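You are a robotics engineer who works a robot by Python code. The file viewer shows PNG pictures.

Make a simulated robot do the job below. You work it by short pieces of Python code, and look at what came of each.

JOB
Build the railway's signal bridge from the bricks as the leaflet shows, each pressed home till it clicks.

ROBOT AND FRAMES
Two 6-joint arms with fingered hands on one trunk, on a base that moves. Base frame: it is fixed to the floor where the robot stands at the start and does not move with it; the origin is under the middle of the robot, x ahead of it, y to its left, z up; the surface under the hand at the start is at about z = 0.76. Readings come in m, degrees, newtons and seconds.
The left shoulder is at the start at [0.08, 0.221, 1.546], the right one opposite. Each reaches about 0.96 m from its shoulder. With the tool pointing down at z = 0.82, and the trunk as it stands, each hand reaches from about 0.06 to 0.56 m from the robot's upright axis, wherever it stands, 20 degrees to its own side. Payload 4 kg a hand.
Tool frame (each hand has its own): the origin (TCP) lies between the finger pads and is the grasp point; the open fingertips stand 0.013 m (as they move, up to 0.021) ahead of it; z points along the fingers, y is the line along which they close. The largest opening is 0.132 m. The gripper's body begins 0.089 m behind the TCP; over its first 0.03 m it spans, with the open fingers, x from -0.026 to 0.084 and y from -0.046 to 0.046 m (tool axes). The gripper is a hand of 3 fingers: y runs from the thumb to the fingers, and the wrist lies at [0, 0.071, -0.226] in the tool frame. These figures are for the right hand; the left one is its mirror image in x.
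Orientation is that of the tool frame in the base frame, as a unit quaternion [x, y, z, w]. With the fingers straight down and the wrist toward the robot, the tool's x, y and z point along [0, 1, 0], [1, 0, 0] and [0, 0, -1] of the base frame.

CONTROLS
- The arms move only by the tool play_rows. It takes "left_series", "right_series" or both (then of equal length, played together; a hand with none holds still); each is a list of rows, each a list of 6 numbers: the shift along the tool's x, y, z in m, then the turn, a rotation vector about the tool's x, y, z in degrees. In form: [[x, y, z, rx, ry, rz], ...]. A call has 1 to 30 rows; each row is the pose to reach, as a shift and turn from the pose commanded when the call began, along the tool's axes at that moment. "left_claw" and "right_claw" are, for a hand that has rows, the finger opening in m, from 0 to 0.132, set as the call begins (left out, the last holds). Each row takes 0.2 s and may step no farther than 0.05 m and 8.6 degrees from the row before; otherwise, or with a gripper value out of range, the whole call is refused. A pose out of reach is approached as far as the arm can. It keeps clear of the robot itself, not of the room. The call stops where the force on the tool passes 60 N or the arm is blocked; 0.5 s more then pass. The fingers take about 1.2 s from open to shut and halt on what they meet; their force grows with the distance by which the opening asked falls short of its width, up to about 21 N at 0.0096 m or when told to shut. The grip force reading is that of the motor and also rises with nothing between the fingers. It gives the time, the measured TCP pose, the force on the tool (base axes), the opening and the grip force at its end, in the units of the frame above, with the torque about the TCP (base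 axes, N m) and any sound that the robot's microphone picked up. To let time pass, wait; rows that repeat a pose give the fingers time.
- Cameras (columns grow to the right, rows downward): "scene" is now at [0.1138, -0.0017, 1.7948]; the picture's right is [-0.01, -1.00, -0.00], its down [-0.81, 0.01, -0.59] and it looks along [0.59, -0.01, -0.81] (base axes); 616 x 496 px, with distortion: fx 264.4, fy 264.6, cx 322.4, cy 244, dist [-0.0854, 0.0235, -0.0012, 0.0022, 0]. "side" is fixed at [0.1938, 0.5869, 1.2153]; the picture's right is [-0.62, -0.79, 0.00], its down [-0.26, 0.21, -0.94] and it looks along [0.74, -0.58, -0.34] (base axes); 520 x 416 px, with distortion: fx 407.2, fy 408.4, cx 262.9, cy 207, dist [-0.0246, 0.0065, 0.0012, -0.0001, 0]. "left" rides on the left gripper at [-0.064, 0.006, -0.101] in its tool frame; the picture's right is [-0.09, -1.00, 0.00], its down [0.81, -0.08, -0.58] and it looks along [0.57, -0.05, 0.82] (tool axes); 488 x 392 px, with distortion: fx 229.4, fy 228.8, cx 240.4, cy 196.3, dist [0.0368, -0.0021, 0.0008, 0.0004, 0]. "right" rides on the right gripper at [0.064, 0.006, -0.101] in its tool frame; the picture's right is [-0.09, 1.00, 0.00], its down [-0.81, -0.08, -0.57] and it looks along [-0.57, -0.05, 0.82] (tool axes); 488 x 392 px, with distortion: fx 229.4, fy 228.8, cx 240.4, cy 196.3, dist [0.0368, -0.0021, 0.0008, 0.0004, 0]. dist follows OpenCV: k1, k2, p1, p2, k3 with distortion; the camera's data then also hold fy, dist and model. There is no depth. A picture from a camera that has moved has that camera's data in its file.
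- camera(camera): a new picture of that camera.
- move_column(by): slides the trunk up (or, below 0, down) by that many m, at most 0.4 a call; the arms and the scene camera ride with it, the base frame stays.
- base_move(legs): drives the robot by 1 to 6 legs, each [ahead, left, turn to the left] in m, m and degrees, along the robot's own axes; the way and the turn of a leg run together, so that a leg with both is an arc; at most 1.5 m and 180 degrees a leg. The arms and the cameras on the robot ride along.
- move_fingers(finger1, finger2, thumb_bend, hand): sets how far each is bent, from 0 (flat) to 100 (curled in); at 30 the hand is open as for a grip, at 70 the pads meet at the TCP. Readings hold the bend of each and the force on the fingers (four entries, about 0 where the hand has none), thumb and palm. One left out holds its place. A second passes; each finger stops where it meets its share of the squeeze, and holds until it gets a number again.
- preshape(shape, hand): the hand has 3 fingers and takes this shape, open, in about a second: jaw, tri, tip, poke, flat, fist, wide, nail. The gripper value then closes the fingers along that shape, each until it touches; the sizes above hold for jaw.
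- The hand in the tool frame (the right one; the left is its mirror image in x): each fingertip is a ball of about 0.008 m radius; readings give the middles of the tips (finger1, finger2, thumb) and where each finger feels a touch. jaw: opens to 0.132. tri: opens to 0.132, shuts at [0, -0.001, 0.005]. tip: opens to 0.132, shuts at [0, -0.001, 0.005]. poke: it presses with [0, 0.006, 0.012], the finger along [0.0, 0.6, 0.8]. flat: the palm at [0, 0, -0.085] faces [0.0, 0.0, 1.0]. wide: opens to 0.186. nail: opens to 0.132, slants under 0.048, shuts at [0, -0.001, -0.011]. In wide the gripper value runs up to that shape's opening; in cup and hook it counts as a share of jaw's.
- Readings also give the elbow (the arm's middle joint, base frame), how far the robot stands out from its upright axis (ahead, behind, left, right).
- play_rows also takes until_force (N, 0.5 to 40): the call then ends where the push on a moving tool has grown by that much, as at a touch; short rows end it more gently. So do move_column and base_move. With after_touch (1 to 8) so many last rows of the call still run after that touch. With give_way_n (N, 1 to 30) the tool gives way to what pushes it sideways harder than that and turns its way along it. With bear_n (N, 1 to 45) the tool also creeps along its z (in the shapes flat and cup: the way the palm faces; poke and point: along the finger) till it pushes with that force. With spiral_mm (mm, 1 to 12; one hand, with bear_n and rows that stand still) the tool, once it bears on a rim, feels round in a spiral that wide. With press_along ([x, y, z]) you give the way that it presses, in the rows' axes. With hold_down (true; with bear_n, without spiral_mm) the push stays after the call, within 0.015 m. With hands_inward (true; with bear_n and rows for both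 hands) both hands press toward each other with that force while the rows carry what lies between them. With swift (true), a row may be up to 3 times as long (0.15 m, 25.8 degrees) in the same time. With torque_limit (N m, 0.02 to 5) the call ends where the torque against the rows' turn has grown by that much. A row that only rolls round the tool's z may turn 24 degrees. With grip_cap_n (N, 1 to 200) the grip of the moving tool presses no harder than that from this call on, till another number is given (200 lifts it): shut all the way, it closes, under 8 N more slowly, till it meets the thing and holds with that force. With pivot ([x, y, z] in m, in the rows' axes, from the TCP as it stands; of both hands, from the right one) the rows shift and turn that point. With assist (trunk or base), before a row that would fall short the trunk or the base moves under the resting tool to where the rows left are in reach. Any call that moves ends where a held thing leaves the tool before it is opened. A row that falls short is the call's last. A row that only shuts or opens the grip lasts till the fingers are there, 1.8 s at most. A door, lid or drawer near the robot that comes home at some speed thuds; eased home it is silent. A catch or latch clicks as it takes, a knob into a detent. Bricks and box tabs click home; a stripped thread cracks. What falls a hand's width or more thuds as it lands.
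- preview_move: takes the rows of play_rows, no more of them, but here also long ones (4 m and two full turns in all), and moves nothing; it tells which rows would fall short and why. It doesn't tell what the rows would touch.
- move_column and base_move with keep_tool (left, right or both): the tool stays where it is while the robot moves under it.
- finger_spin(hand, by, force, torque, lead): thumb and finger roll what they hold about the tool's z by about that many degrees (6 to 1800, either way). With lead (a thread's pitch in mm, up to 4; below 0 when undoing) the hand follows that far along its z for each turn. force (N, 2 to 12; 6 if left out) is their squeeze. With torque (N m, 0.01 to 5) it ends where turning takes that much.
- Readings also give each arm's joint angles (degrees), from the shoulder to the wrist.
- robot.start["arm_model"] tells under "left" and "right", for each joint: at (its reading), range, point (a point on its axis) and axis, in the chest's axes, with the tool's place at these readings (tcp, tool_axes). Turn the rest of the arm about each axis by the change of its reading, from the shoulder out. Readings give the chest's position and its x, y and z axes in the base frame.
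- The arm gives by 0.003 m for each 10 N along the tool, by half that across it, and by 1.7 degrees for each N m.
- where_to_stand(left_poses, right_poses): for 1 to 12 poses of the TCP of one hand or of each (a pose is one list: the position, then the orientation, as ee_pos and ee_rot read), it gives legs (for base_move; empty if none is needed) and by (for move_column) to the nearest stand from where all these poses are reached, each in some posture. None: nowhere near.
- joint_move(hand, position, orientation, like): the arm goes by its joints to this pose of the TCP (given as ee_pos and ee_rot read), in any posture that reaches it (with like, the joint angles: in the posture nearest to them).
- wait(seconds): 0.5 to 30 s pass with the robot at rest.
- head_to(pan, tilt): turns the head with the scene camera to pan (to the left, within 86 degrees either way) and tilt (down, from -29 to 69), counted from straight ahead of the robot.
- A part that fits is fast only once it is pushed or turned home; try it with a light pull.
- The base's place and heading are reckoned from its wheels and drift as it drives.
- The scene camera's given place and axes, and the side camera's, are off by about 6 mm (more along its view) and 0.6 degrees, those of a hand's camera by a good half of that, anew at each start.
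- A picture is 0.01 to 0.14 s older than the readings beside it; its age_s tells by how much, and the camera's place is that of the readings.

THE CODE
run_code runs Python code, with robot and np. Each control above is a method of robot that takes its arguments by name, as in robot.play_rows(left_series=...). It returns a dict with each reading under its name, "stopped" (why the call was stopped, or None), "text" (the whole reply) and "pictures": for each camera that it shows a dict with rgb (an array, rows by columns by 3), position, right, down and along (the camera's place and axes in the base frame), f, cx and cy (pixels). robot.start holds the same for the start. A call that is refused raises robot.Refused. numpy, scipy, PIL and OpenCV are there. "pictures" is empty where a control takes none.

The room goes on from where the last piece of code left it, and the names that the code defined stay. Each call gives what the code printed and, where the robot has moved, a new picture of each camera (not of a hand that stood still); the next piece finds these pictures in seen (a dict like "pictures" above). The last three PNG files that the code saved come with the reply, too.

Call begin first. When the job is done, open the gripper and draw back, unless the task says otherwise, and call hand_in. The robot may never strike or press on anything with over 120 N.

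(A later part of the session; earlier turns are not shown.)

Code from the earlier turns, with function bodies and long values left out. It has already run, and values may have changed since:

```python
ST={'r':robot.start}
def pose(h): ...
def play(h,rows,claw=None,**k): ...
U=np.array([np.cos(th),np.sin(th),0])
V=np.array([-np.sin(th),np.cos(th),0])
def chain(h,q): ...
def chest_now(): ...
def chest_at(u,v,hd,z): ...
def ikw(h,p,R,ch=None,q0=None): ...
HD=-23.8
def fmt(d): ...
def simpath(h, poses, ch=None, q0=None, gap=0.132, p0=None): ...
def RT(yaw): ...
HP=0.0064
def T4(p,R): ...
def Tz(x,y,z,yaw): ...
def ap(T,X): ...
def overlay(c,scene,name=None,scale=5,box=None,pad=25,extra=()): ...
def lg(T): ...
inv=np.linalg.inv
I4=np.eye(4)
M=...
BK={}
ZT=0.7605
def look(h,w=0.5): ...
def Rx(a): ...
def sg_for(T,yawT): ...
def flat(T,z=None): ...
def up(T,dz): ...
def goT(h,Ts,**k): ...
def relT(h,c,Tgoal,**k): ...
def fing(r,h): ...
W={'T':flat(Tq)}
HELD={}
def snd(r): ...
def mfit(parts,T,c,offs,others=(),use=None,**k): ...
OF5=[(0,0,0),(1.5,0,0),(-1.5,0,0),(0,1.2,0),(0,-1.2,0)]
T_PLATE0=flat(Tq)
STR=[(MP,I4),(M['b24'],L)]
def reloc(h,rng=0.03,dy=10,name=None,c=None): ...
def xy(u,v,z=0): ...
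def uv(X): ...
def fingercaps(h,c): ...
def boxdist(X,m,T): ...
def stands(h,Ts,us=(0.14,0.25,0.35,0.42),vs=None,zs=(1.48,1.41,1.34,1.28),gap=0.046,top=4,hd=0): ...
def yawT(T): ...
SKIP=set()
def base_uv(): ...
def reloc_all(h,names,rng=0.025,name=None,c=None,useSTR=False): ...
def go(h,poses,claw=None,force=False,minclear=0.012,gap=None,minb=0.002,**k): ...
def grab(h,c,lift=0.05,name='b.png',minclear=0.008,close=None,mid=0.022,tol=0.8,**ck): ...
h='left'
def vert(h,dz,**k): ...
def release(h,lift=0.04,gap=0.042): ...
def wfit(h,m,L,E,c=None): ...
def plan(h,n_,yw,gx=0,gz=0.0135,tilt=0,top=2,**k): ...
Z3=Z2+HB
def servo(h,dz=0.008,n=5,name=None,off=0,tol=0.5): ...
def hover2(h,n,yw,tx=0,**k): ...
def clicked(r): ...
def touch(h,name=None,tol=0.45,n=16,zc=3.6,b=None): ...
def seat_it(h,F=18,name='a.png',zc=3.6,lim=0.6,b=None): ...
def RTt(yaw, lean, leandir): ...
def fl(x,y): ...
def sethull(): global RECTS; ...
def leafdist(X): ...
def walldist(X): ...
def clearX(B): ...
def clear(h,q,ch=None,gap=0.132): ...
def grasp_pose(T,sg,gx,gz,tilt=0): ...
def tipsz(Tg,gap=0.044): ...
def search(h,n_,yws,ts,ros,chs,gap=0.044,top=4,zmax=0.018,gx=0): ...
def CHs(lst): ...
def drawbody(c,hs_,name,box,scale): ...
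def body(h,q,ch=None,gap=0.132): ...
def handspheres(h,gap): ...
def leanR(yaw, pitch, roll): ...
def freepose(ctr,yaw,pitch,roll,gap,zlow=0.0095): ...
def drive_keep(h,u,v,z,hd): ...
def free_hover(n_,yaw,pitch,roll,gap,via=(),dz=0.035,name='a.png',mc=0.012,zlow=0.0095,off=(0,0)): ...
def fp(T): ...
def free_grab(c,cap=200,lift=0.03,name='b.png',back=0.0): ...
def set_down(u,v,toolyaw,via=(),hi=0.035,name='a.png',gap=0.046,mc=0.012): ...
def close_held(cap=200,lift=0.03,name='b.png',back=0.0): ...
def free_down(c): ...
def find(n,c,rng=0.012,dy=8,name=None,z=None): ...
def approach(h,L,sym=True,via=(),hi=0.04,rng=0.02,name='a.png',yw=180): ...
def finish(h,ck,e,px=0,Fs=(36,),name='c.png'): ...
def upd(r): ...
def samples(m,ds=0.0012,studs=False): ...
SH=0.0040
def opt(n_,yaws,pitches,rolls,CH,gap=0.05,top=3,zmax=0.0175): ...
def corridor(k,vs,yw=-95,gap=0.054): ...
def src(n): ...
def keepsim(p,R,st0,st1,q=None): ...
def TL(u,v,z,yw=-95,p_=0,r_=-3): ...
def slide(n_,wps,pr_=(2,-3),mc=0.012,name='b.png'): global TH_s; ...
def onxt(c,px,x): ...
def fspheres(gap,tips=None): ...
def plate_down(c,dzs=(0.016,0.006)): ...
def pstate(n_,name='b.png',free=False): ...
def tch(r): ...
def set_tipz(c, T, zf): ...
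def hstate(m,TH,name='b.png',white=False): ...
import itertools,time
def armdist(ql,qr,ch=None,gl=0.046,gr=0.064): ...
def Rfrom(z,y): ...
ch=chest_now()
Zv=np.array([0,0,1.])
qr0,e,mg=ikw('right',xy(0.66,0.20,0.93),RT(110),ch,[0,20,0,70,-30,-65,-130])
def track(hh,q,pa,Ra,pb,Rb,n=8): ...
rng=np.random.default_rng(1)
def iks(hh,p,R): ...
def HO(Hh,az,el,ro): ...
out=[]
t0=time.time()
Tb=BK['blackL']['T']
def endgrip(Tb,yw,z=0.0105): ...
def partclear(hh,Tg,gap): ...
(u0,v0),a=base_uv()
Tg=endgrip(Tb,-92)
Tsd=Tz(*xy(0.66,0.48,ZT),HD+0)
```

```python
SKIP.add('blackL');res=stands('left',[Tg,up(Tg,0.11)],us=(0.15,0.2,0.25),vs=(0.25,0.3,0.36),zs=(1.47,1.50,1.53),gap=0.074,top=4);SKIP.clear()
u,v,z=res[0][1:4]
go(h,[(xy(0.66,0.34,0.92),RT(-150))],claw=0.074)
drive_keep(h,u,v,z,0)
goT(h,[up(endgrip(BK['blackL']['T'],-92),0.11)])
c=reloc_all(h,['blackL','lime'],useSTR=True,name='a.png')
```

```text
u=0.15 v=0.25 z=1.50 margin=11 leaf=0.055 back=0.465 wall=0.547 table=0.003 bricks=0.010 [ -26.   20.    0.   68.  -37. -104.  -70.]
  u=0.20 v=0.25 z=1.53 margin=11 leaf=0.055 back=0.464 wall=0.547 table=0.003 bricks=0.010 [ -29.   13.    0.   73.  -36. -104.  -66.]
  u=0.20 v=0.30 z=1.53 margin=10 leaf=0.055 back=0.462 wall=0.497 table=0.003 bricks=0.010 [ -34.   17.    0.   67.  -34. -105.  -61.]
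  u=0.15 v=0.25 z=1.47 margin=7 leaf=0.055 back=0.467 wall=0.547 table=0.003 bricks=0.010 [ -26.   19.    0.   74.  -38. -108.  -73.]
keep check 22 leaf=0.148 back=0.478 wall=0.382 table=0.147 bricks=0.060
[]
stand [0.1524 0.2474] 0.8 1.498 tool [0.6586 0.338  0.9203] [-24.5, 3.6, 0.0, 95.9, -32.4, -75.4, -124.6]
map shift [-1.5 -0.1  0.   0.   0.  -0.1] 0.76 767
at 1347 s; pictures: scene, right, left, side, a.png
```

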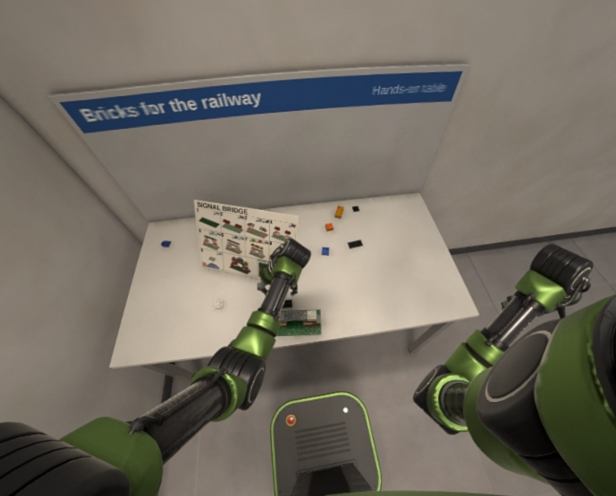

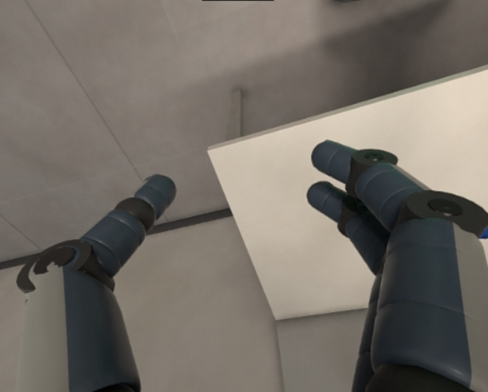

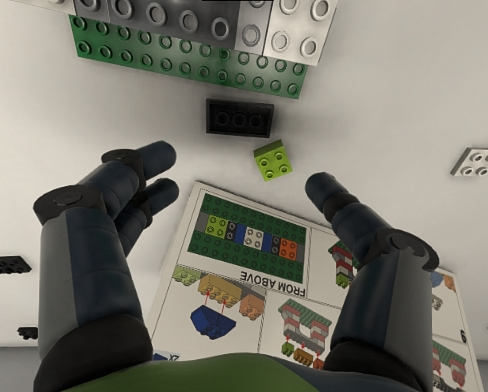

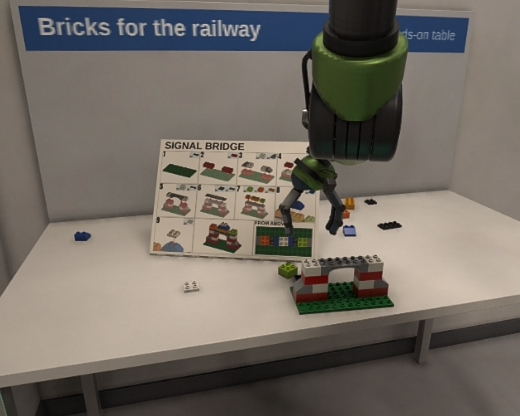

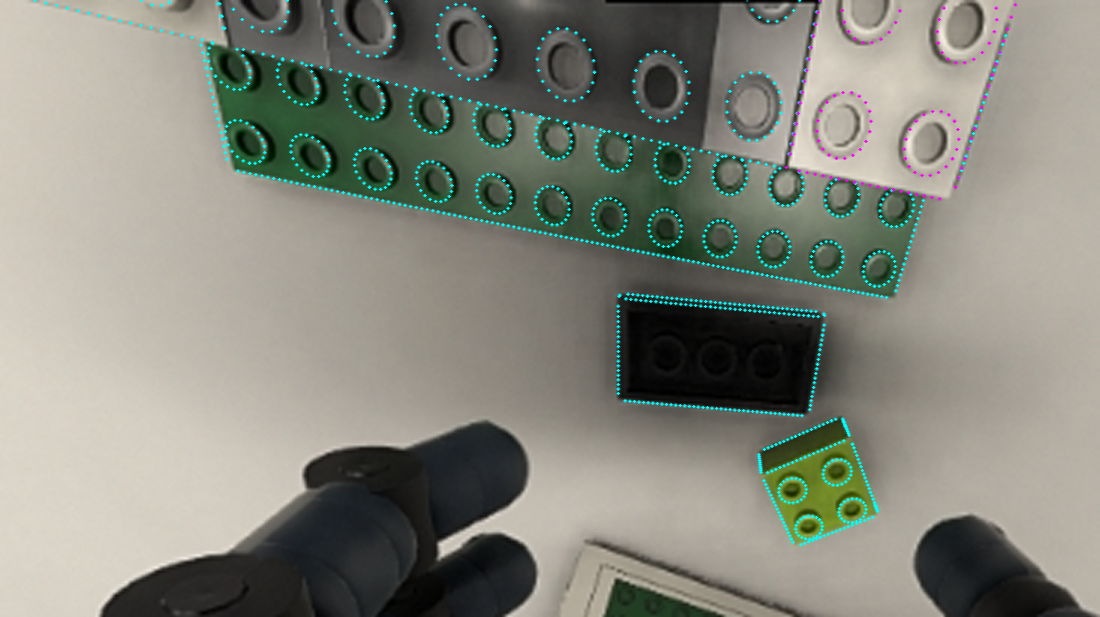

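```python
def end_pick(hh,n_,yw,zt=0.0108,cap=10,bz=0.0):
    global h
    h0=h;h=hh;m=M[BK[n_]['k']]
    try:
        c=look(h);SKIP.add(n_);Tg=endgrip(BK[n_]['T'],yw,zt);ok,mm,cl,q,w=simpath(h,[(Tg[:3,3],Tg[:3,:3])],gap=0.074);SKIP.discard(n_);print('descent',ok,round(mm),fmt(cl))
        if not ok or cl['bricks']<0.004 or cl['leaf']<0.015:raise RuntimeError('refused')
        for dz in(0.045,0.018,0.004,0.0):
            r=relT(h,c,up(endgrip(BK[n_]['T'],yw,zt),dz),step=0.006 if dz>0.01 else 0.002);c=look(h);F=ST['r'][h+'_mean force']
            if snd(r) or np.abs(F).max()>(2 if dz else 4):print(F,snd(r),fing(ST['r'],h));raise RuntimeError('contact')
            T,inf=find(n_,c,0.003,2)
            if inf['inl']<0.45:overlay(c,[(m,T)],'bad.png',7,pad=35);raise RuntimeError('poor fit')
            BK[n_]['T']=T
        print('at grasp',lg(inv(c['tool'])@endgrip(T,yw,zt)).round(1),F)
        r=play(h,[[0]*6]*8,0.0,grip_cap_n=cap);print(fing(r,h),tch(r),snd(r));c,T=pstate(n_,free=True);TH=inv(c['tool'])@T
        r=vert(h,0.012,step=0.003);c,TH=hstate(m,TH);print(tch(ST['r']),snd(r))
        return c,TH
    finally:h=h0
c,TH=end_pick('left','blackL',-92)
```

```text
descent True 16 leaf=0.055 back=0.465 wall=0.552 table=0.003 bricks=0.010
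blackL uvz=[0.6845 0.3211 0.7605] tilt=[0. 0.] yawT=-91.68 0.96 204 moved 1.3 mm
blackL uvz=[0.6842 0.3215 0.7605] tilt=[0. 0.] yawT=-91.64 0.83 207 moved 0.4 mm
blackL uvz=[0.6844 0.3202 0.7605] tilt=[0. 0.] yawT=-91.74 0.94 205 moved 1.3 mm
blackL uvz=[0.6844 0.3212 0.7605] tilt=[0. 0.] yawT=-91.78 0.76 179 moved 1.0 mm
at grasp [-0.  -0.2 -0.6 -0.2 -0.3 -0.2] [0.14, -0.22, -0.08]
gap=0.0587 gf=9.8 ff=[5.1, 5.0, 0.0, 0.1, 9.8, 0.1] tips=[[-0.0127, 0.0371, 0.0051], [0.0117, 0.0367, 0.0048], [-0.0002, -0.0388, 0.0038]] F=[0.1, -0.4, 0.0] [(-3, 5.8), (4, 6.2), (10, 5.8)] []
uvz=[0.6848 0.3219 0.7603] tilt=[-0.76  0.82] yawT=-91.91 0.76 136 F [0.27, 0.0, 0.33] gap 0.0587 ff [4.9, 5.0, 0.0, 0.0, 9.9, 0.0] tcp z 14.9
[[38.2, -13.2, 10.2], [37.9, 11.2, 10.9], [-37.6, -0.6, 10.9]]
1361.5 [ 0.001  -0.0005  0.015 ] uvz=[0.6848 0.3225 0.7727] tilt=[-0.79  1.07] yawT=-91.27 0.89 gap 0.0587 ff [5.0, 9.9] [[-13.3, 10.1], [11.1, 10.9], [-0.5, 10.8]]
[(-3, 5.8), (0, 5.7), (-1, 5.9)] []
at 1362 s; pictures: scene, left, side, b.png
```

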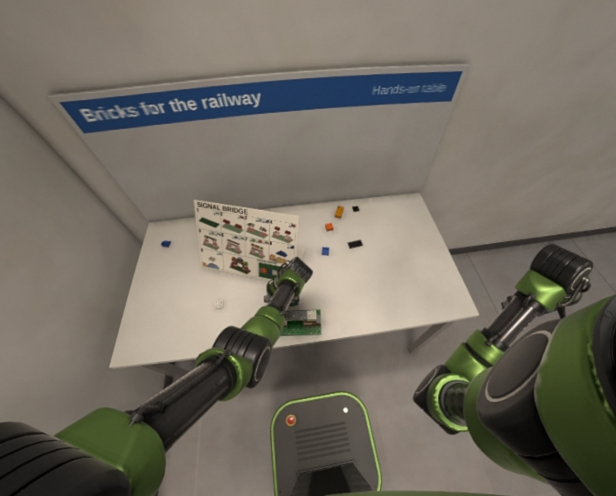

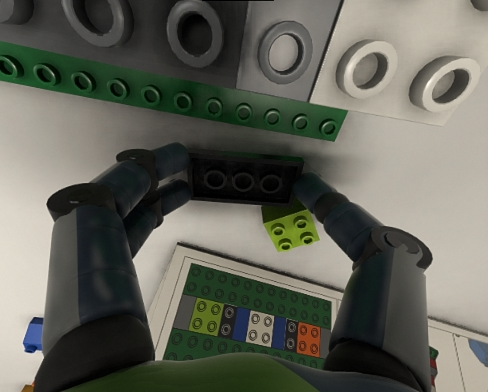

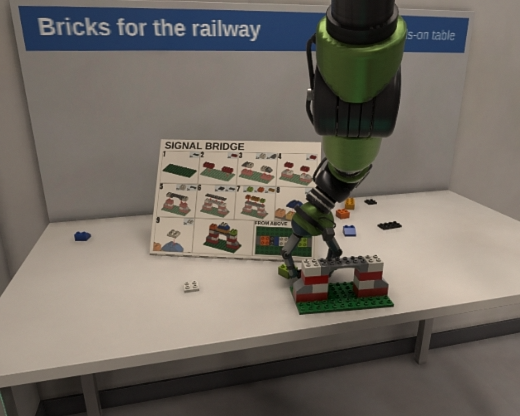

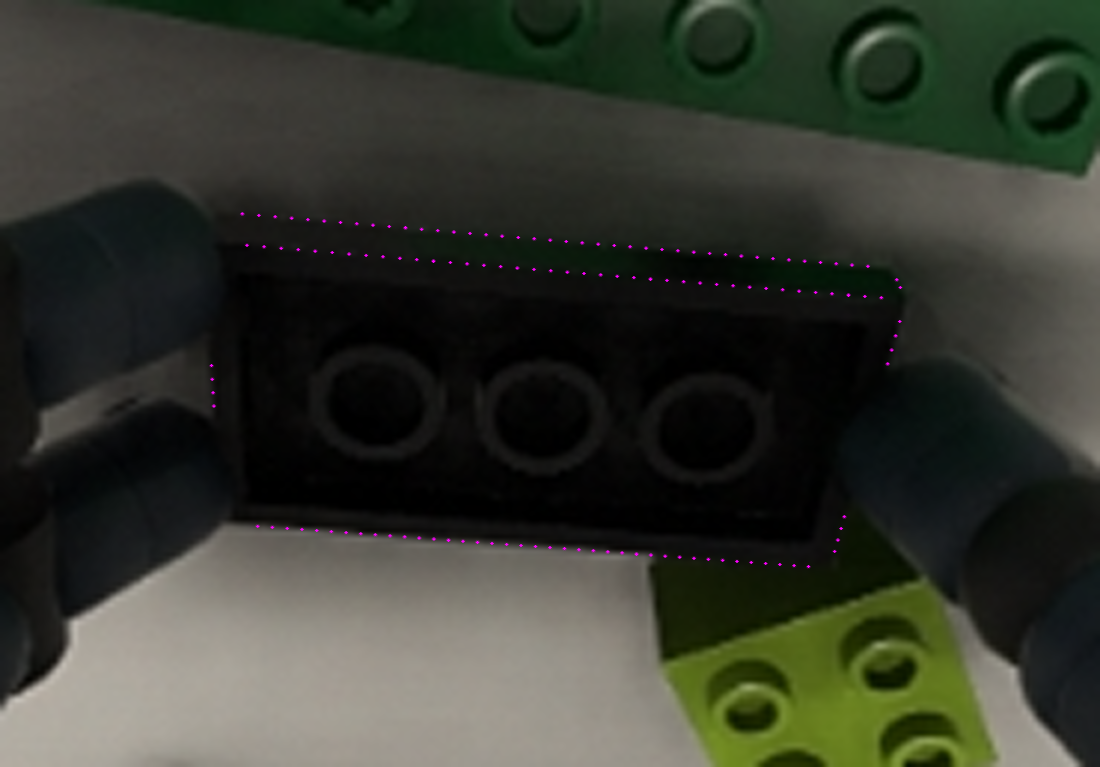

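```python
HELD[h]=dict(n='blackL',m=M['p24u'],TH=TH,k='p24u');BK.pop('blackL')
p,R=pose(h);go(h,[(p+[0,0,0.04],R),(xy(0.68,0.42,0.85),RT(-100)),(xy(0.66,0.48,0.85),RT(-135))],step=0.015,astep=5)
drive_keep(h,0.15,0.42,1.46,0)
set_down(0.655,0.48,-176,gap=0.076)
print(fing(ST['r'],h))
```

```text
keep check 33 leaf=0.160 back=0.490 wall=0.377 table=0.077 bricks=0.068
[]
stand [0.1447 0.4258] 1.1 1.4631 tool [0.6609 0.4838 0.8507] [-29.3, 8.7, 0.0, 84.0, -38.3, -81.4, -104.3]
down ["stopped in row 10 (left hand): the force on the tool changed by as much as was asked; the commanded pose now lies on the row's line, as far along as the tool got"] [0.6553 0.4806 0.7607]
blackL uvz=[0.6556 0.4806 0.7605] tilt=[0. 0.] yawT=-175.96 0.96 206 moved 0.3 mm
gap=0.0751 gf=0.1 ff=[0.1, 0.0, 0.1, 0.1, 0.0, 0.1] tips=[[-0.0116, 0.0455, 0.0049], [0.0126, 0.0466, 0.0061], [0.0004, -0.0474, 0.0039]] F=[0.2, 0.5, -0.1]
at 1383 s; pictures: scene, right, left, side, a.png
```

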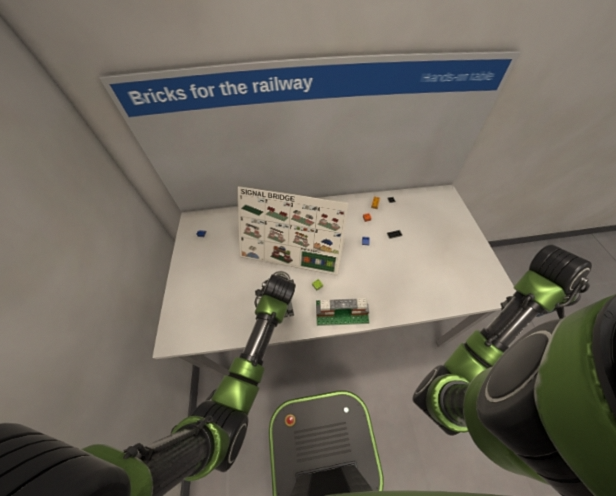

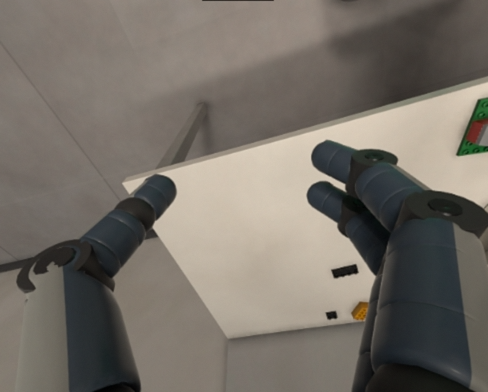

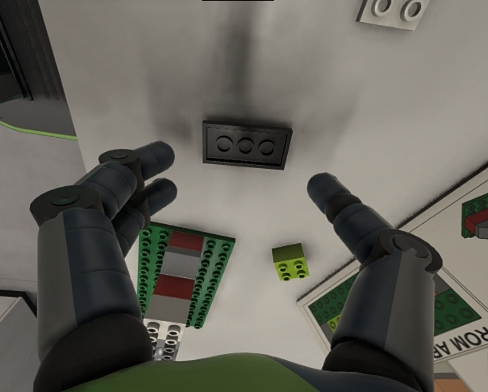

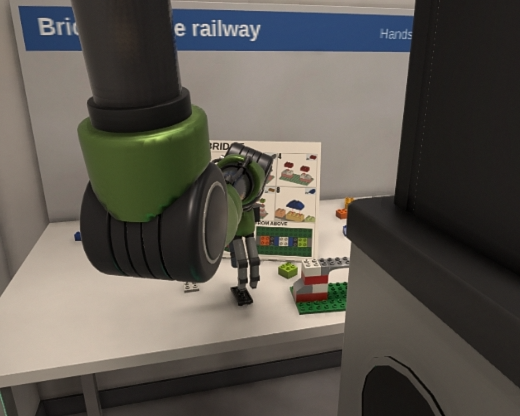

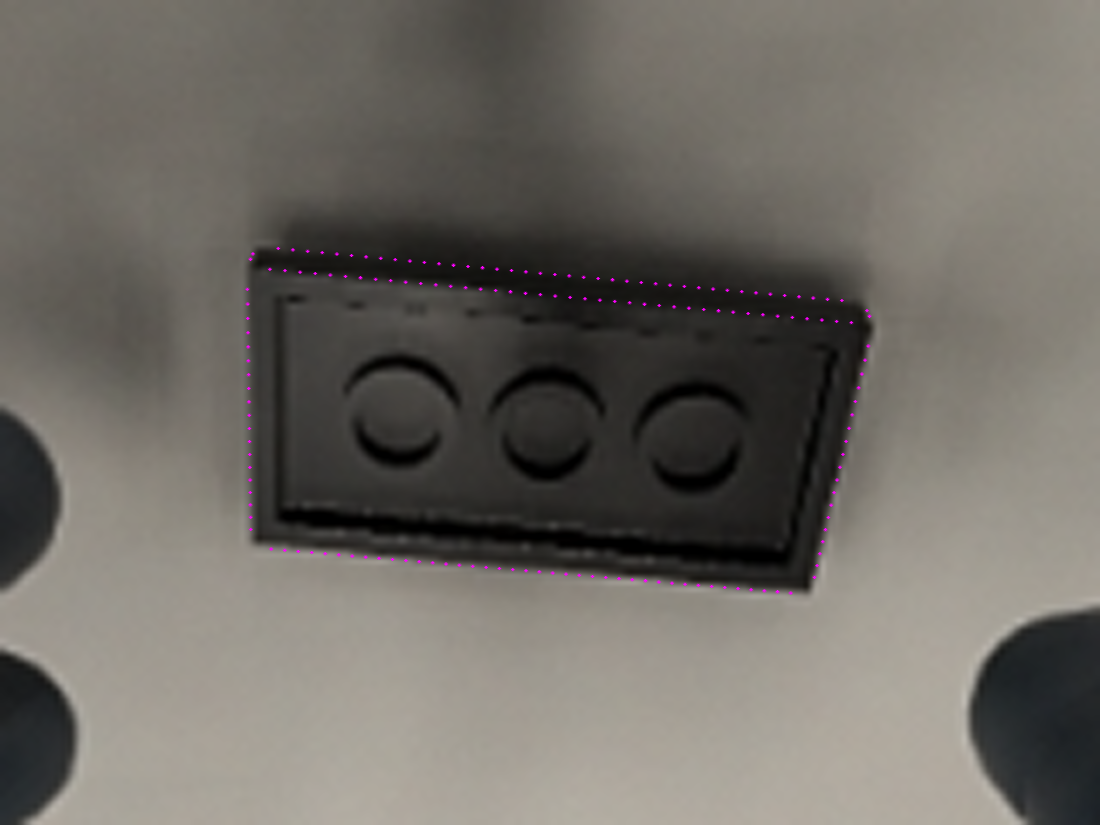

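```python
res=plan(h,'lime',-152,top=2,us=(0.145,),vs=(0.426,),zs=(1.463,))
c=hover2(h,'lime',-152,tx=0,gz=0.0125,dz=0.09,via=[T4(xy(0.67,0.46,0.88),RT(-165))])
grab(h,c,tol=0.8,lift=0.05)
p,R=pose(h);go(h,[(p+[0,0,0.03],R)])
set_down(0.80,0.66,-140,via=[T4(xy(0.72,0.5,0.87),RT(-145))])
```

```text
left lime -152 tilt 0
  u=0.14 v=0.43 z=1.46 margin=17 leaf=0.033 back=0.415 wall=0.371 table=0.006 bricks=0.020 [ -36.   27.    0.   56.  -38.  -69. -106.]
lime uvz=[0.7258 0.36   0.7605] tilt=[0. 0.] yawT=117.47 0.99 149 moved 0.6 mm
lime uvz=[0.7255 0.3586 0.7605] tilt=[0. 0.] yawT=117.66 0.93 148 moved 1.4 mm
at grasp [ 0.8  0.1 -0.1 -0.  -0.3 -0.4] [0.1, -0.4, 0.5]
gap=0.0285 gf=21.5 ff=[9.9, 10.5, 0.1, 0.0, 20.3, 0.1] tips=[[-0.0124, 0.0219, 0.0049], [0.0124, 0.0221, 0.0056], [0.0, -0.0216, 0.0027]] F=[-0.4, 0.9, -0.3] []
held [ 0.65  0.94 -0.06  1.36 -0.25  0.18] 0.99 103 0.0285 []
down ["stopped in row 10 (left hand): the force on the tool changed by as much as was asked; the commanded pose now lies on the row's line, as far along as the tool got"] [0.8004 0.6595 0.7599]
lime uvz=[0.8002 0.6609 0.7605] tilt=[0. 0.] yawT=129.33 0.89 148 moved 1.3 mm
at 1410 s; pictures: scene, left, side, b.png, a.png
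```

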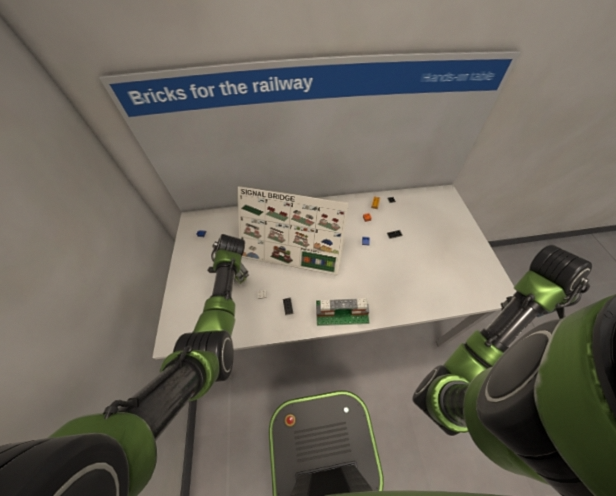

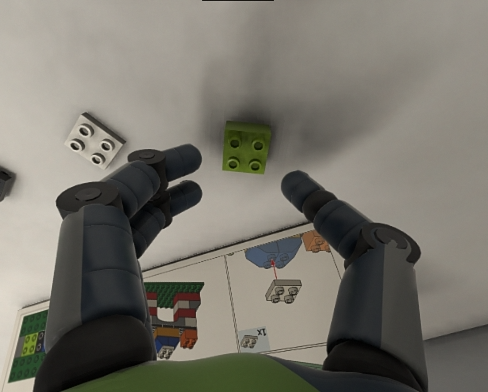

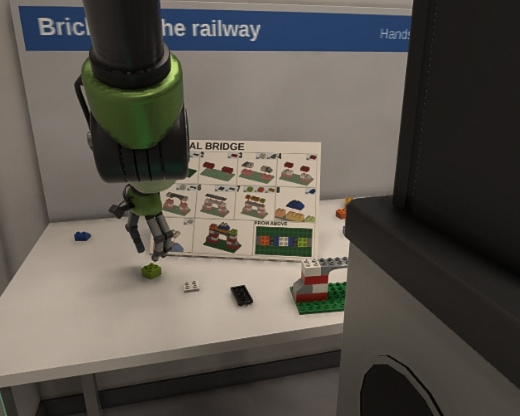

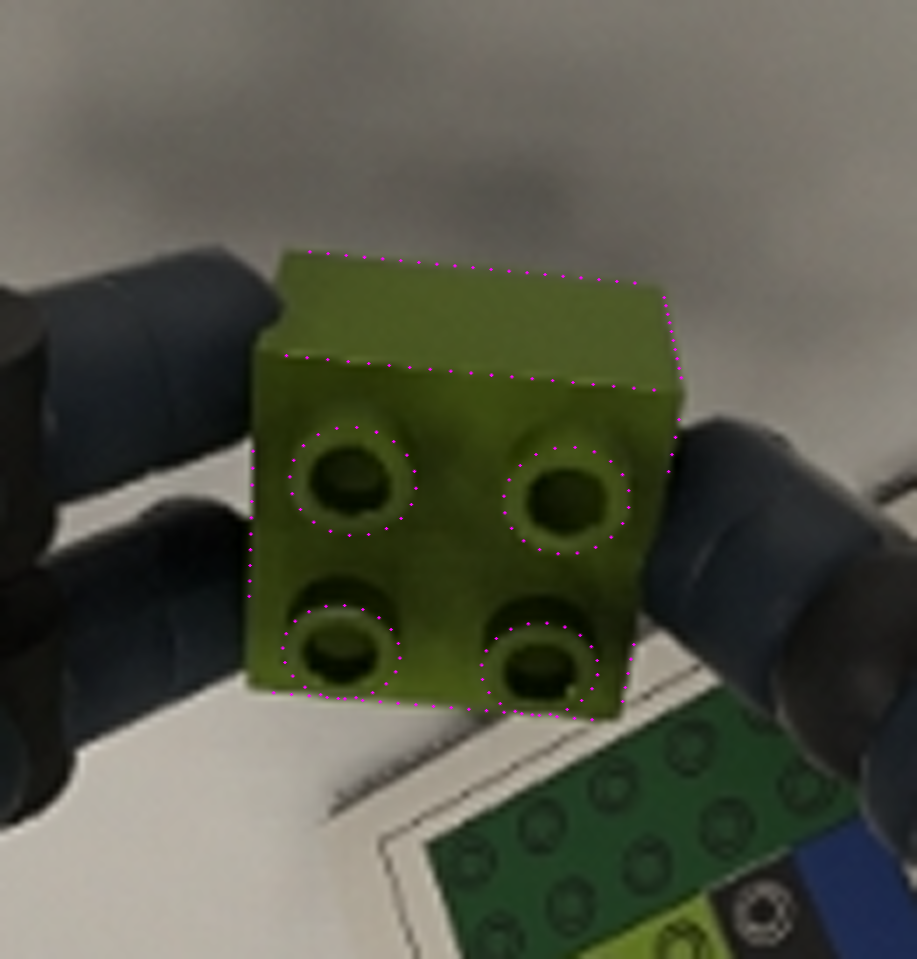

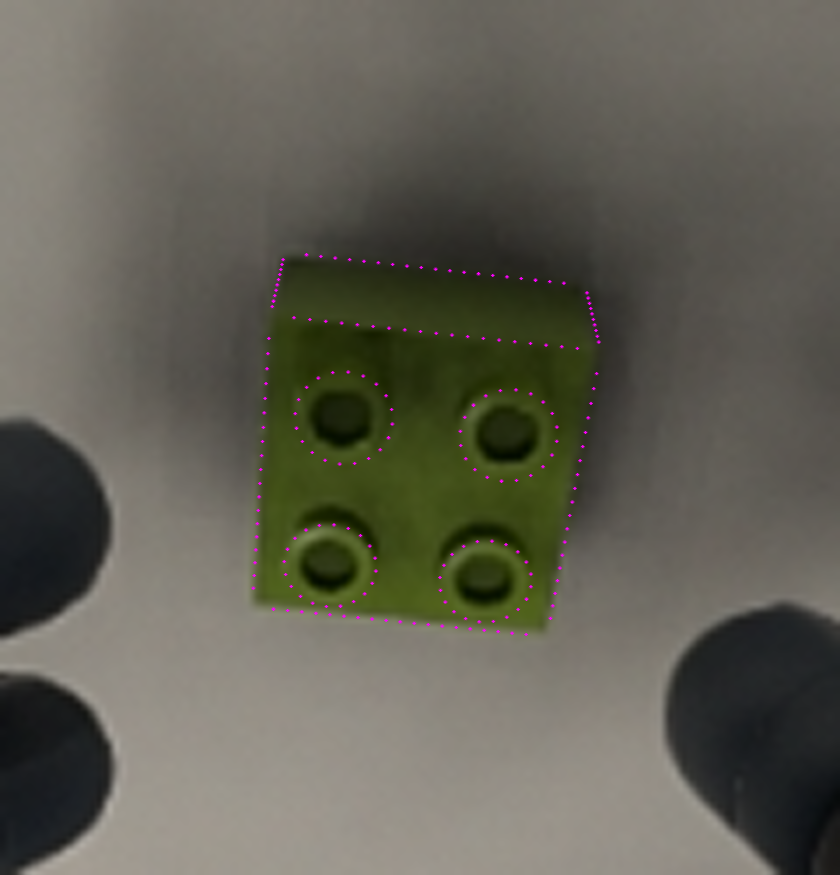

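```python
def bgrip(Tw,dz=0,z=Z3+0.0155):return up(grasp_pose(Tw,sg_for(Tw,-180),0,z),dz)
goT(h,[T4(xy(0.72,0.55,0.92),RT(-155)),bgrip(W['T'],0.05)],claw=0.046)
c,Tw=reloc(h,0.01,3)
for dz in(0.02,0.0):
    r=relT(h,c,bgrip(W['T'],dz),step=0.006);c,Tw=wfit(h,None,None,None);print(snd(r),ST['r'][h+'_mean force'],lg(inv(c['tool'])@bgrip(W['T'],dz)).round(1))
r=play(h,[[0]*6]*6,0.0,grip_cap_n=12);print(fing(r,h),tch(r))
c,Tw=wfit(h,None,None,None);goal=flat(T_PLATE0)@inv(W['T'])@c['tool']
r=relT(h,c,goal,step=0.003,astep=0.6);print(snd(r),r[h+'_ft_force'])
r=play(h,[[0]*6]*5,0.046,grip_cap_n=200);r=upd(robot.wait(seconds=0.5));print(fing(r,h))
assert max(r[h+'_finger forces'])<0.6
W['T']=flat(T_PLATE0);vert(h,0.04);c,Tw=reloc(h,0.006,3,'a.png')
```

```text
plate uvz=[0.6052 0.2853 0.7595] tilt=[ 0.05 -0.  ] yawT=-96.59 0.89 831 from start 34.0 mm
[] [0.27, 0.28, -0.18] [-2.2  1.3  0.1 -0.  -0.1 -0.2]
[] [-0.16, -0.29, -0.06] [-0.1 -0.1 -0.4  0.1  0.   0.3]
gap=0.0292 gf=12.0 ff=[5.1, 5.7, 0.0, 0.1, 10.5, 0.0] tips=[[-0.0125, 0.0229, 0.0047], [0.0134, 0.023, 0.0047], [0.0004, -0.0213, 0.003]] F=[-0.3, 0.2, 0.2] [(4, 6.0), (3, 5.8), (-3, 6.4)]
[] [0.3, -0.4, -0.1]
gap=0.0457 gf=0.1 ff=[0.0, 0.0, 0.0, 0.0, 0.0, 0.0] tips=[[-0.0119, 0.0311, 0.0052], [0.0119, 0.0307, 0.0052], [0.0003, -0.0314, 0.0035]] F=[0.0, -1.0, 0.4]
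plate uvz=[0.6398 0.2787 0.7602] tilt=[ 0.08 -0.01] yawT=-90.89 0.88 807 from start 1.3 mm
at 1428 s; pictures: scene, left, side, a.png
```

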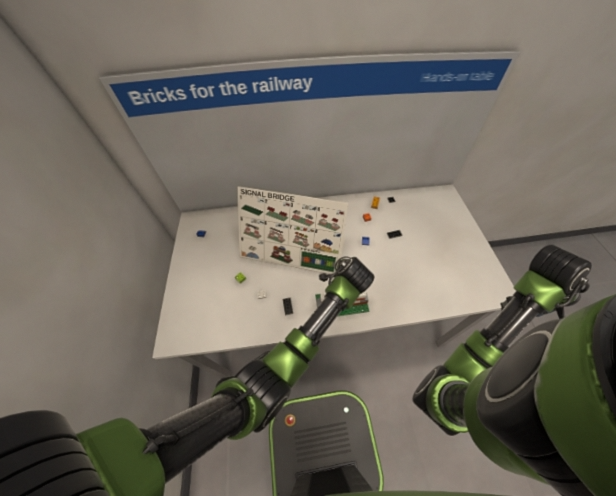

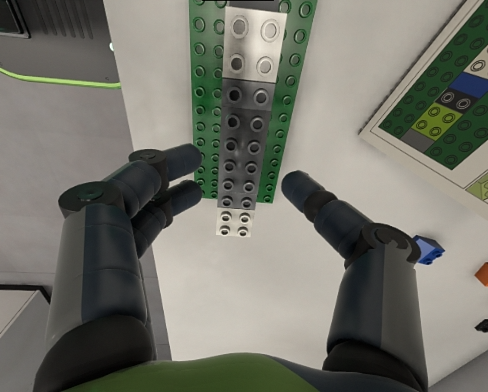

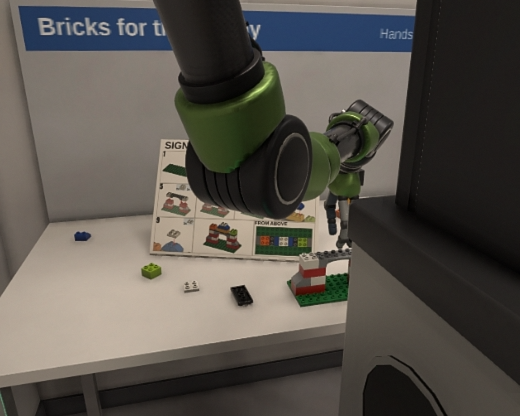

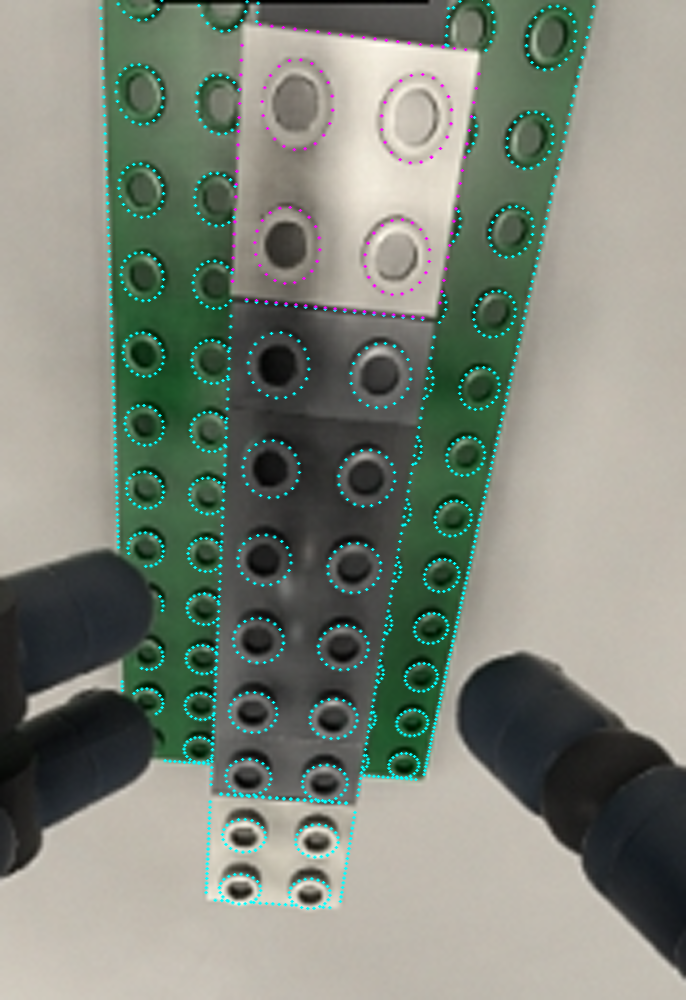

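```python
ch=chest_now();out=[];t0=time.time()
while time.time()-t0<15:
    Hh=(rng.uniform(0.66,0.72),rng.uniform(0.50,0.64),rng.uniform(0.89,0.97));az=rng.uniform(60,100);el=rng.uniform(-15,15);ro=rng.uniform(-70,-35)
    P,Rr,Rl=HO(Hh,az,el,ro)
    qr,e1,m1=ikw('right',P,Rr,ch,[-15,14,0,81,59,-93,-27]);ql,e2,m2=ikw('left',P,Rl,ch,[16,24,0,59,67,-92,-146])
    ql2,e3,m3=ikw('left',P-Rl[:,2]*0.09,Rl,ch,ql);qr2,e4,m4=ikw('right',P-Rr[:,2]*0.06,Rr,ch,qr)
    if max(e1,e2,e3,e4)>1e-3:continue
    mc=min(min(clear('right',qr,ch,0.064).values()),min(clear('left',ql,ch,0.046).values()),min(clear('left',ql2,ch,0.046).values()));mg=min(m1,m2,m3,m4)
    out.append((min(mg,22)+min(mc,0.07)*300-Hh[2]*40,mg,Hh,az,el,ro,mc,qr,ql,qr2,ql2))
out.sort(key=lambda a:-a[0])
for a in out[:3]:print(round(a[1]),np.round(a[2],3),'az %d el %d ro %d mc %.3f'%a[3:7],a[7].round(),a[8].round())
HOb=out[0];P,Rr,Rl=HO(*HOb[2:6]);qrH,qlH,qrB,qlB=HOb[7:11]
def fk(hh,q,ch=None):
    cp,cR=ch or chest_now();t,R,_,_=chain(hh,np.array(q,float));return cR@t+cp,cR@R
def jsim(hh,qs,qo,gap=0.064,go_=0.064):
    cl=None;ad=9
    for qa,qb in zip(qs[:-1],qs[1:]):
        qa=np.array(qa,float);qb=np.array(qb,float)
        for s in np.linspace(0,1,int(np.abs(qb-qa).max()/4)+2):
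            q=qa+(qb-qa)*s;c_=clear(hh,q,None,gap);cl=c_ if cl is None else {k:min(cl[k],c_[k]) for k in cl}
            ad=min(ad,armdist(q,qo,None,gap,go_) if hh=='left' else armdist(qo,q,None,go_,gap))
    cl['arms']=ad;return cl
qL=np.array(ST['r']['left_joint angles']);qR=np.array(ST['r']['right_joint angles'])
qL1,e,mg=ikw('left',xy(0.66,0.62,0.95),RT(-150),ch,qL)
print('left',qL1.round(),fmt(jsim('left',[qL,qL1,qlB],qR,0.046)))
Tp=endgrip(BK['blackL']['T'],184);qP,e,mg=ikw('right',up(Tp,0.12)[:3,3],Tp[:3,:3],ch,[-38,11,0,87,-25,-67,-138]);print(qP.round(),e,mg)
qR1,e,mg=ikw('right',xy(0.62,0.1,1.0),RT(140),ch,qR);print(qR1.round(),e,mg)
print('right in',fmt(jsim('right',[qR,qR1,qP],qlB,0.074,0.046)));print('right up',fmt(jsim('right',[qP,qrB,qrH],qlB,0.064,0.046)))
print(armdist(qlH,qrH,None,0.046,0.06))
```

```text
17 [0.695 0.515 0.97 ] az 72 el 5 ro -53 mc 0.078 [ -9.  16.   0.  59.  71. -91. -48.] [  10.   22.    0.   60.   54.  -86. -143.]
19 [0.687 0.527 0.959] az 87 el 10 ro -36 mc 0.063 [-10.  27.   0.  39.  66. -91. -78.] [  13.    8.    0.   79.   58.  -70. -149.]
17 [0.663 0.569 0.964] az 78 el 6 ro -58 mc 0.071 [-15.  19.   0.  52.  74. -92. -49.] [  17.   15.    0.   71.   51.  -90. -137.]
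left [ -10.    2.    0.  109.  -24.  -79. -143.] leaf=0.129 back=0.410 wall=0.220 table=0.103 bricks=0.029 arms=0.200
[ -37.   11.    0.   89.  -23.  -66. -144.] 5.0506108607500405e-06 28.320975688584753
[  10.   -1.    0.  121.  -19.  -84. -154.] 1.9612210826328906e-05 18.18905156954645
right in leaf=0.104 back=0.440 wall=0.560 table=0.122 bricks=0.062 arms=0.080
right up leaf=0.134 back=0.458 wall=0.538 table=0.071 bricks=0.051 arms=0.071
0.017542819702533526
at 1428 s; pictures: none, as the robot has not moved
```

```python
def jgo(hh,qs,claw=None,step=0.025,astep=5,minc=0.02,gap=None):
    o='right' if hh=='left' else 'left';q0=np.array(ST['r'][hh+'_joint angles'],float);qs=[q0]+[np.array(q,float) for q in qs]
    cl=jsim(hh,qs,np.array(ST['r'][o+'_joint angles']),gap or claw or ST['r'][hh+'_finger_gap'],ST['r'][o+'_finger_gap'])
    if min(cl.values())<minc:print(fmt(cl));raise RuntimeError('refused')
    dense=[]
    for qa,qb in zip(qs[:-1],qs[1:]):dense+=[T4(*fk(hh,qa+(qb-qa)*s)) for s in np.linspace(0,1,200)[1:]]
    Tm=T4(*pose(hh));Ts=[];last=T4(*fk(hh,q0));off=Tm[:3,3]-last[:3,3]
    for i,T in enumerate(dense):
        d=lg(inv(last)@T)
        if np.linalg.norm(d[:3])>step*1e3 or np.linalg.norm(d[3:])>astep or i==len(dense)-1:Ts.append(T4(off*(1-(i+1)/len(dense)),np.eye(3))@T);last=T
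    for k in range(0,len(Ts),28):
        T0=T4(*pose(hh));r=play(hh,[lg(inv(T0)@T)*[1e-3,1e-3,1e-3,1,1,1] for T in Ts[k:k+28]],claw)
        if r['stopped'] or snd(r):print(snd(r))
        if r['stopped']:raise RuntimeError('stopped')
    print(hh,'at',uv(pose(hh)[0]),'joint err',(np.array(ST['r'][hh+'_joint angles'])-qs[-1]).round(0),fmt(cl))
vert(h,0.04,step=0.02)
jgo('left',[qL1,qlB],0.050)
jgo('right',[qR1,qP],0.074)
c=look('right');T,inf=find('blackL',c,0.008,6,'a.png')
```

```text
left at [0.7225 0.5994 0.9791] joint err [ 0. -1.  0.  3.  0. -1.  1.] leaf=0.146 back=0.410 wall=0.220 table=0.102 bricks=0.068 arms=0.199
right at [0.6567 0.482  0.8965] joint err [-0. -1.  0.  1. -1. -0.  1.] leaf=0.103 back=0.439 wall=0.559 table=0.122 bricks=0.062 arms=0.077
blackL uvz=[0.655  0.48   0.7605] tilt=[0. 0.] yawT=-175.91 0.63 206 moved 0.9 mm
at 1445 s; pictures: scene, right, left, side, a.png
```

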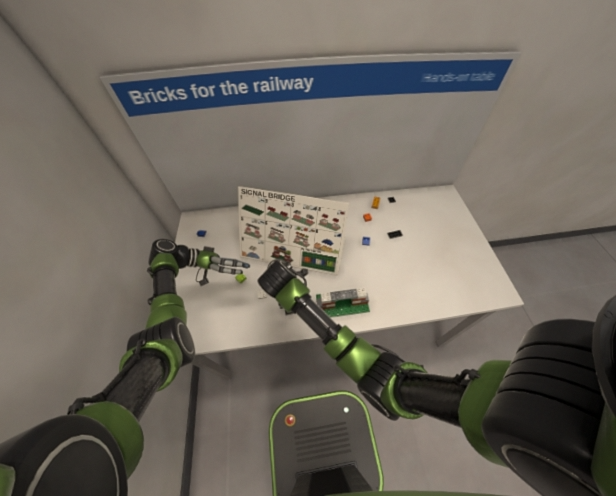

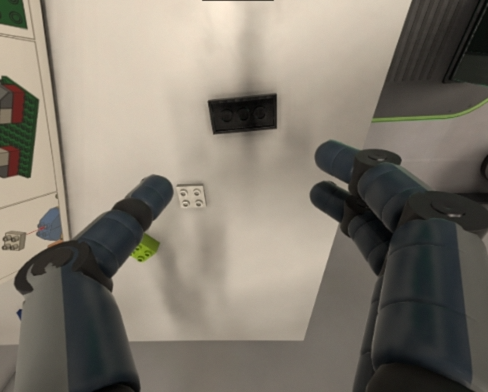

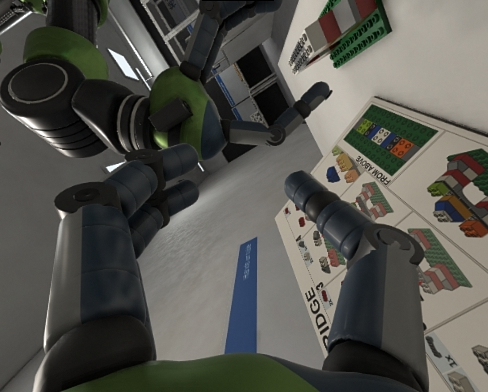

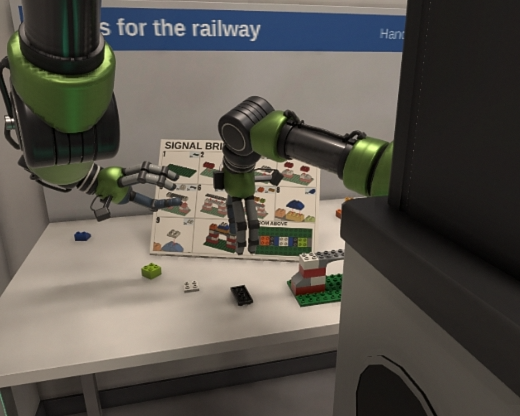

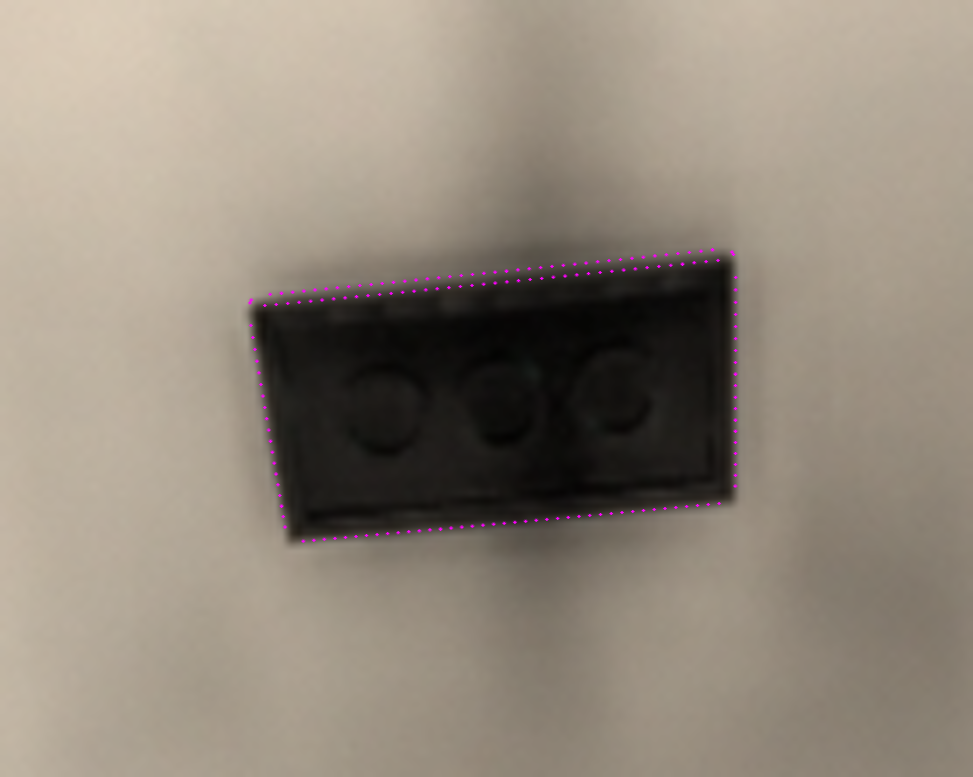

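```python
cR_,THr=end_pick('right','blackL',184,zt=0.0103,cap=10)
```

```text
descent True 30 leaf=0.114 back=0.474 wall=0.560 table=0.002 bricks=0.040
blackL uvz=[0.6554 0.4813 0.7605] tilt=[0. 0.] yawT=-175.90 0.98 207 moved 0.7 mm
blackL uvz=[0.655  0.4811 0.7604] tilt=[0. 0.] yawT=-176.00 0.78 207 moved 0.4 mm
blackL uvz=[0.6552 0.4813 0.7605] tilt=[0. 0.] yawT=-175.96 0.89 207 moved 0.2 mm
blackL uvz=[0.655  0.4816 0.7605] tilt=[0. 0.] yawT=-175.92 0.82 207 moved 0.4 mm
at grasp [ 0.2  0.5 -0.3  0.1  0.2  0.5] [-0.1, -0.16, 0.28]
gap=0.0586 gf=9.9 ff=[4.7, 5.2, 0.1, 0.0, 9.7, 0.0] tips=[[0.0123, 0.0377, 0.0064], [-0.0118, 0.0378, 0.005], [-0.0001, -0.0387, 0.0041]] F=[-0.4, 0.2, 0.1] [(-2, 5.7), (-1, 5.5), (-5, 7.6)] []
uvz=[0.6548 0.4813 0.7607] tilt=[1.64 0.68] yawT=-176.40 0.99 169 F [-0.13, 0.41, 0.04] gap 0.0586 ff [4.7, 5.1, 0.0, 0.0, 9.6, 0.0] tcp z 14.6
[[37.1, 12.7, 8.1], [37.6, -11.4, 10.3], [-39.1, -0.9, 9.8]]
1458.9 [-0.0005 -0.0001  0.0143] uvz=[0.6559 0.4809 0.7739] tilt=[1.83 0.72] yawT=-176.44 0.94 gap 0.0586 ff [4.7, 9.8] [[12.6, 8.0], [-11.4, 10.2], [-1.1, 9.6]]
[(-11, 5.6), (3, 6.0), (-2, 7.5)] []
at 1459 s; pictures: scene, right, side, b.png
```

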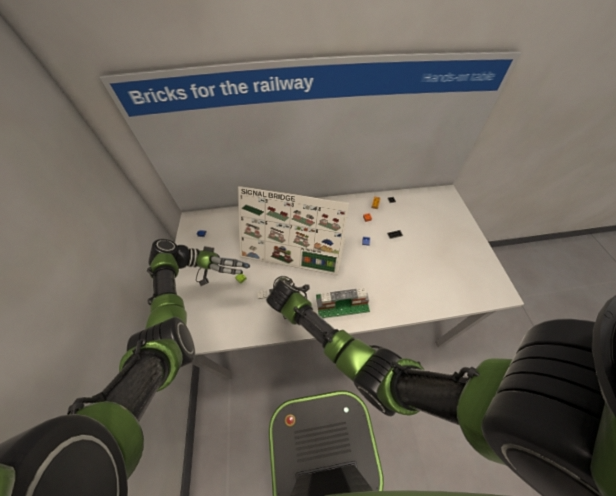

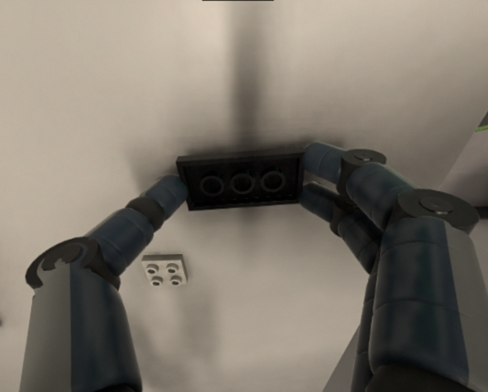

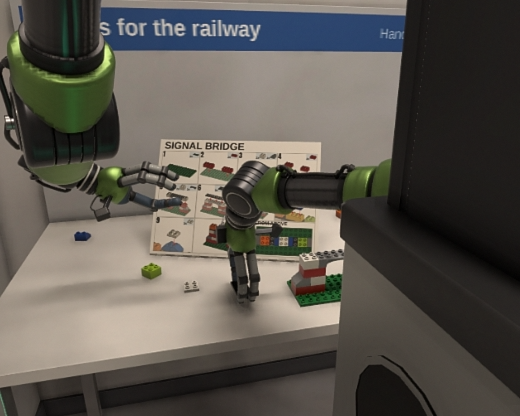

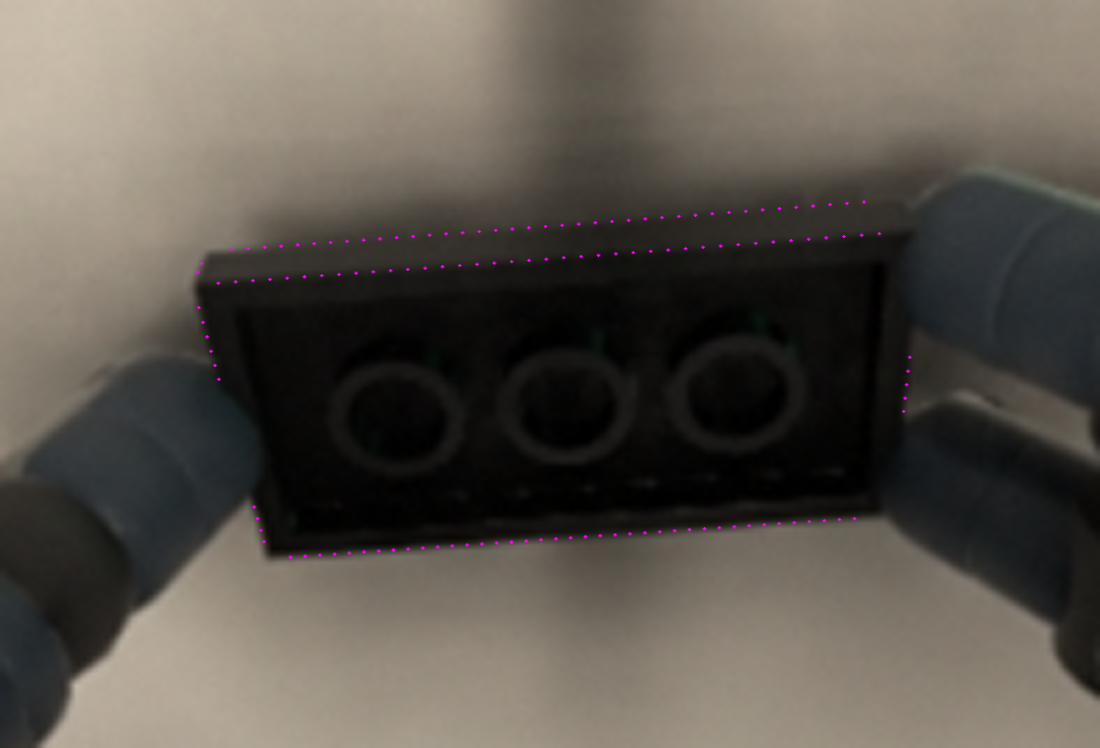

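```python
BK.pop('blackL')
vert('right',0.05,step=0.015)
jgo('right',[qP,qrB,qrH],step=0.02,astep=4)
FL=T4([0,0,SH+HP],Rx(180))
cr=look('right');Tu,inf=mfit([(M['p24u'],I4)],cr['tool']@THr,cr,OF5,dof=range(6),radii=(3,2,1.5,1.2),prior=[3,3,2,3,3,3]);print(inf['inl'],lg(inv(cr['tool']@THr)@Tu).round(1),fing(ST['r'],'right'))
Tp_=Tu@FL
def look2():
    c=look('left');c['caps']=list(c['caps'])+list(fingercaps('right',c));return c
c=look2();overlay(c,[(M['p24'],Tp_)],'a.png',7,pad=45)
def hgrip(T,gz=0.005):
    Rl_=pose('left')[1];sg=1 if T[:3,1]@Rl_[:,1]>0 else -1;return grasp_pose(T,sg,0,gz)
print(lg(inv(c['tool'])@hgrip(Tp_)).round(1))
```

```text
right at [0.6978 0.5164 0.9698] joint err [-0. -1.  0.  2. -0.  0.  1.] leaf=0.133 back=0.457 wall=0.538 table=0.065 bricks=0.050 arms=0.072
1.0 [ 0.  -0.2 -0.3  0.2  0.1  0.2] gap=0.0586 gf=10.2 ff=[4.6, 5.0, 0.0, 0.0, 9.6, 0.0] tips=[[0.0123, 0.0377, 0.0064], [-0.0118, 0.0378, 0.005], [-0.0001, -0.0387, 0.0041]] F=[-1.0, -0.3, 0.2]
[ 1.2 -1.1 74.1  2.2  0.8 -0.7]
at 1471 s; pictures: scene, right, side, a.png
```

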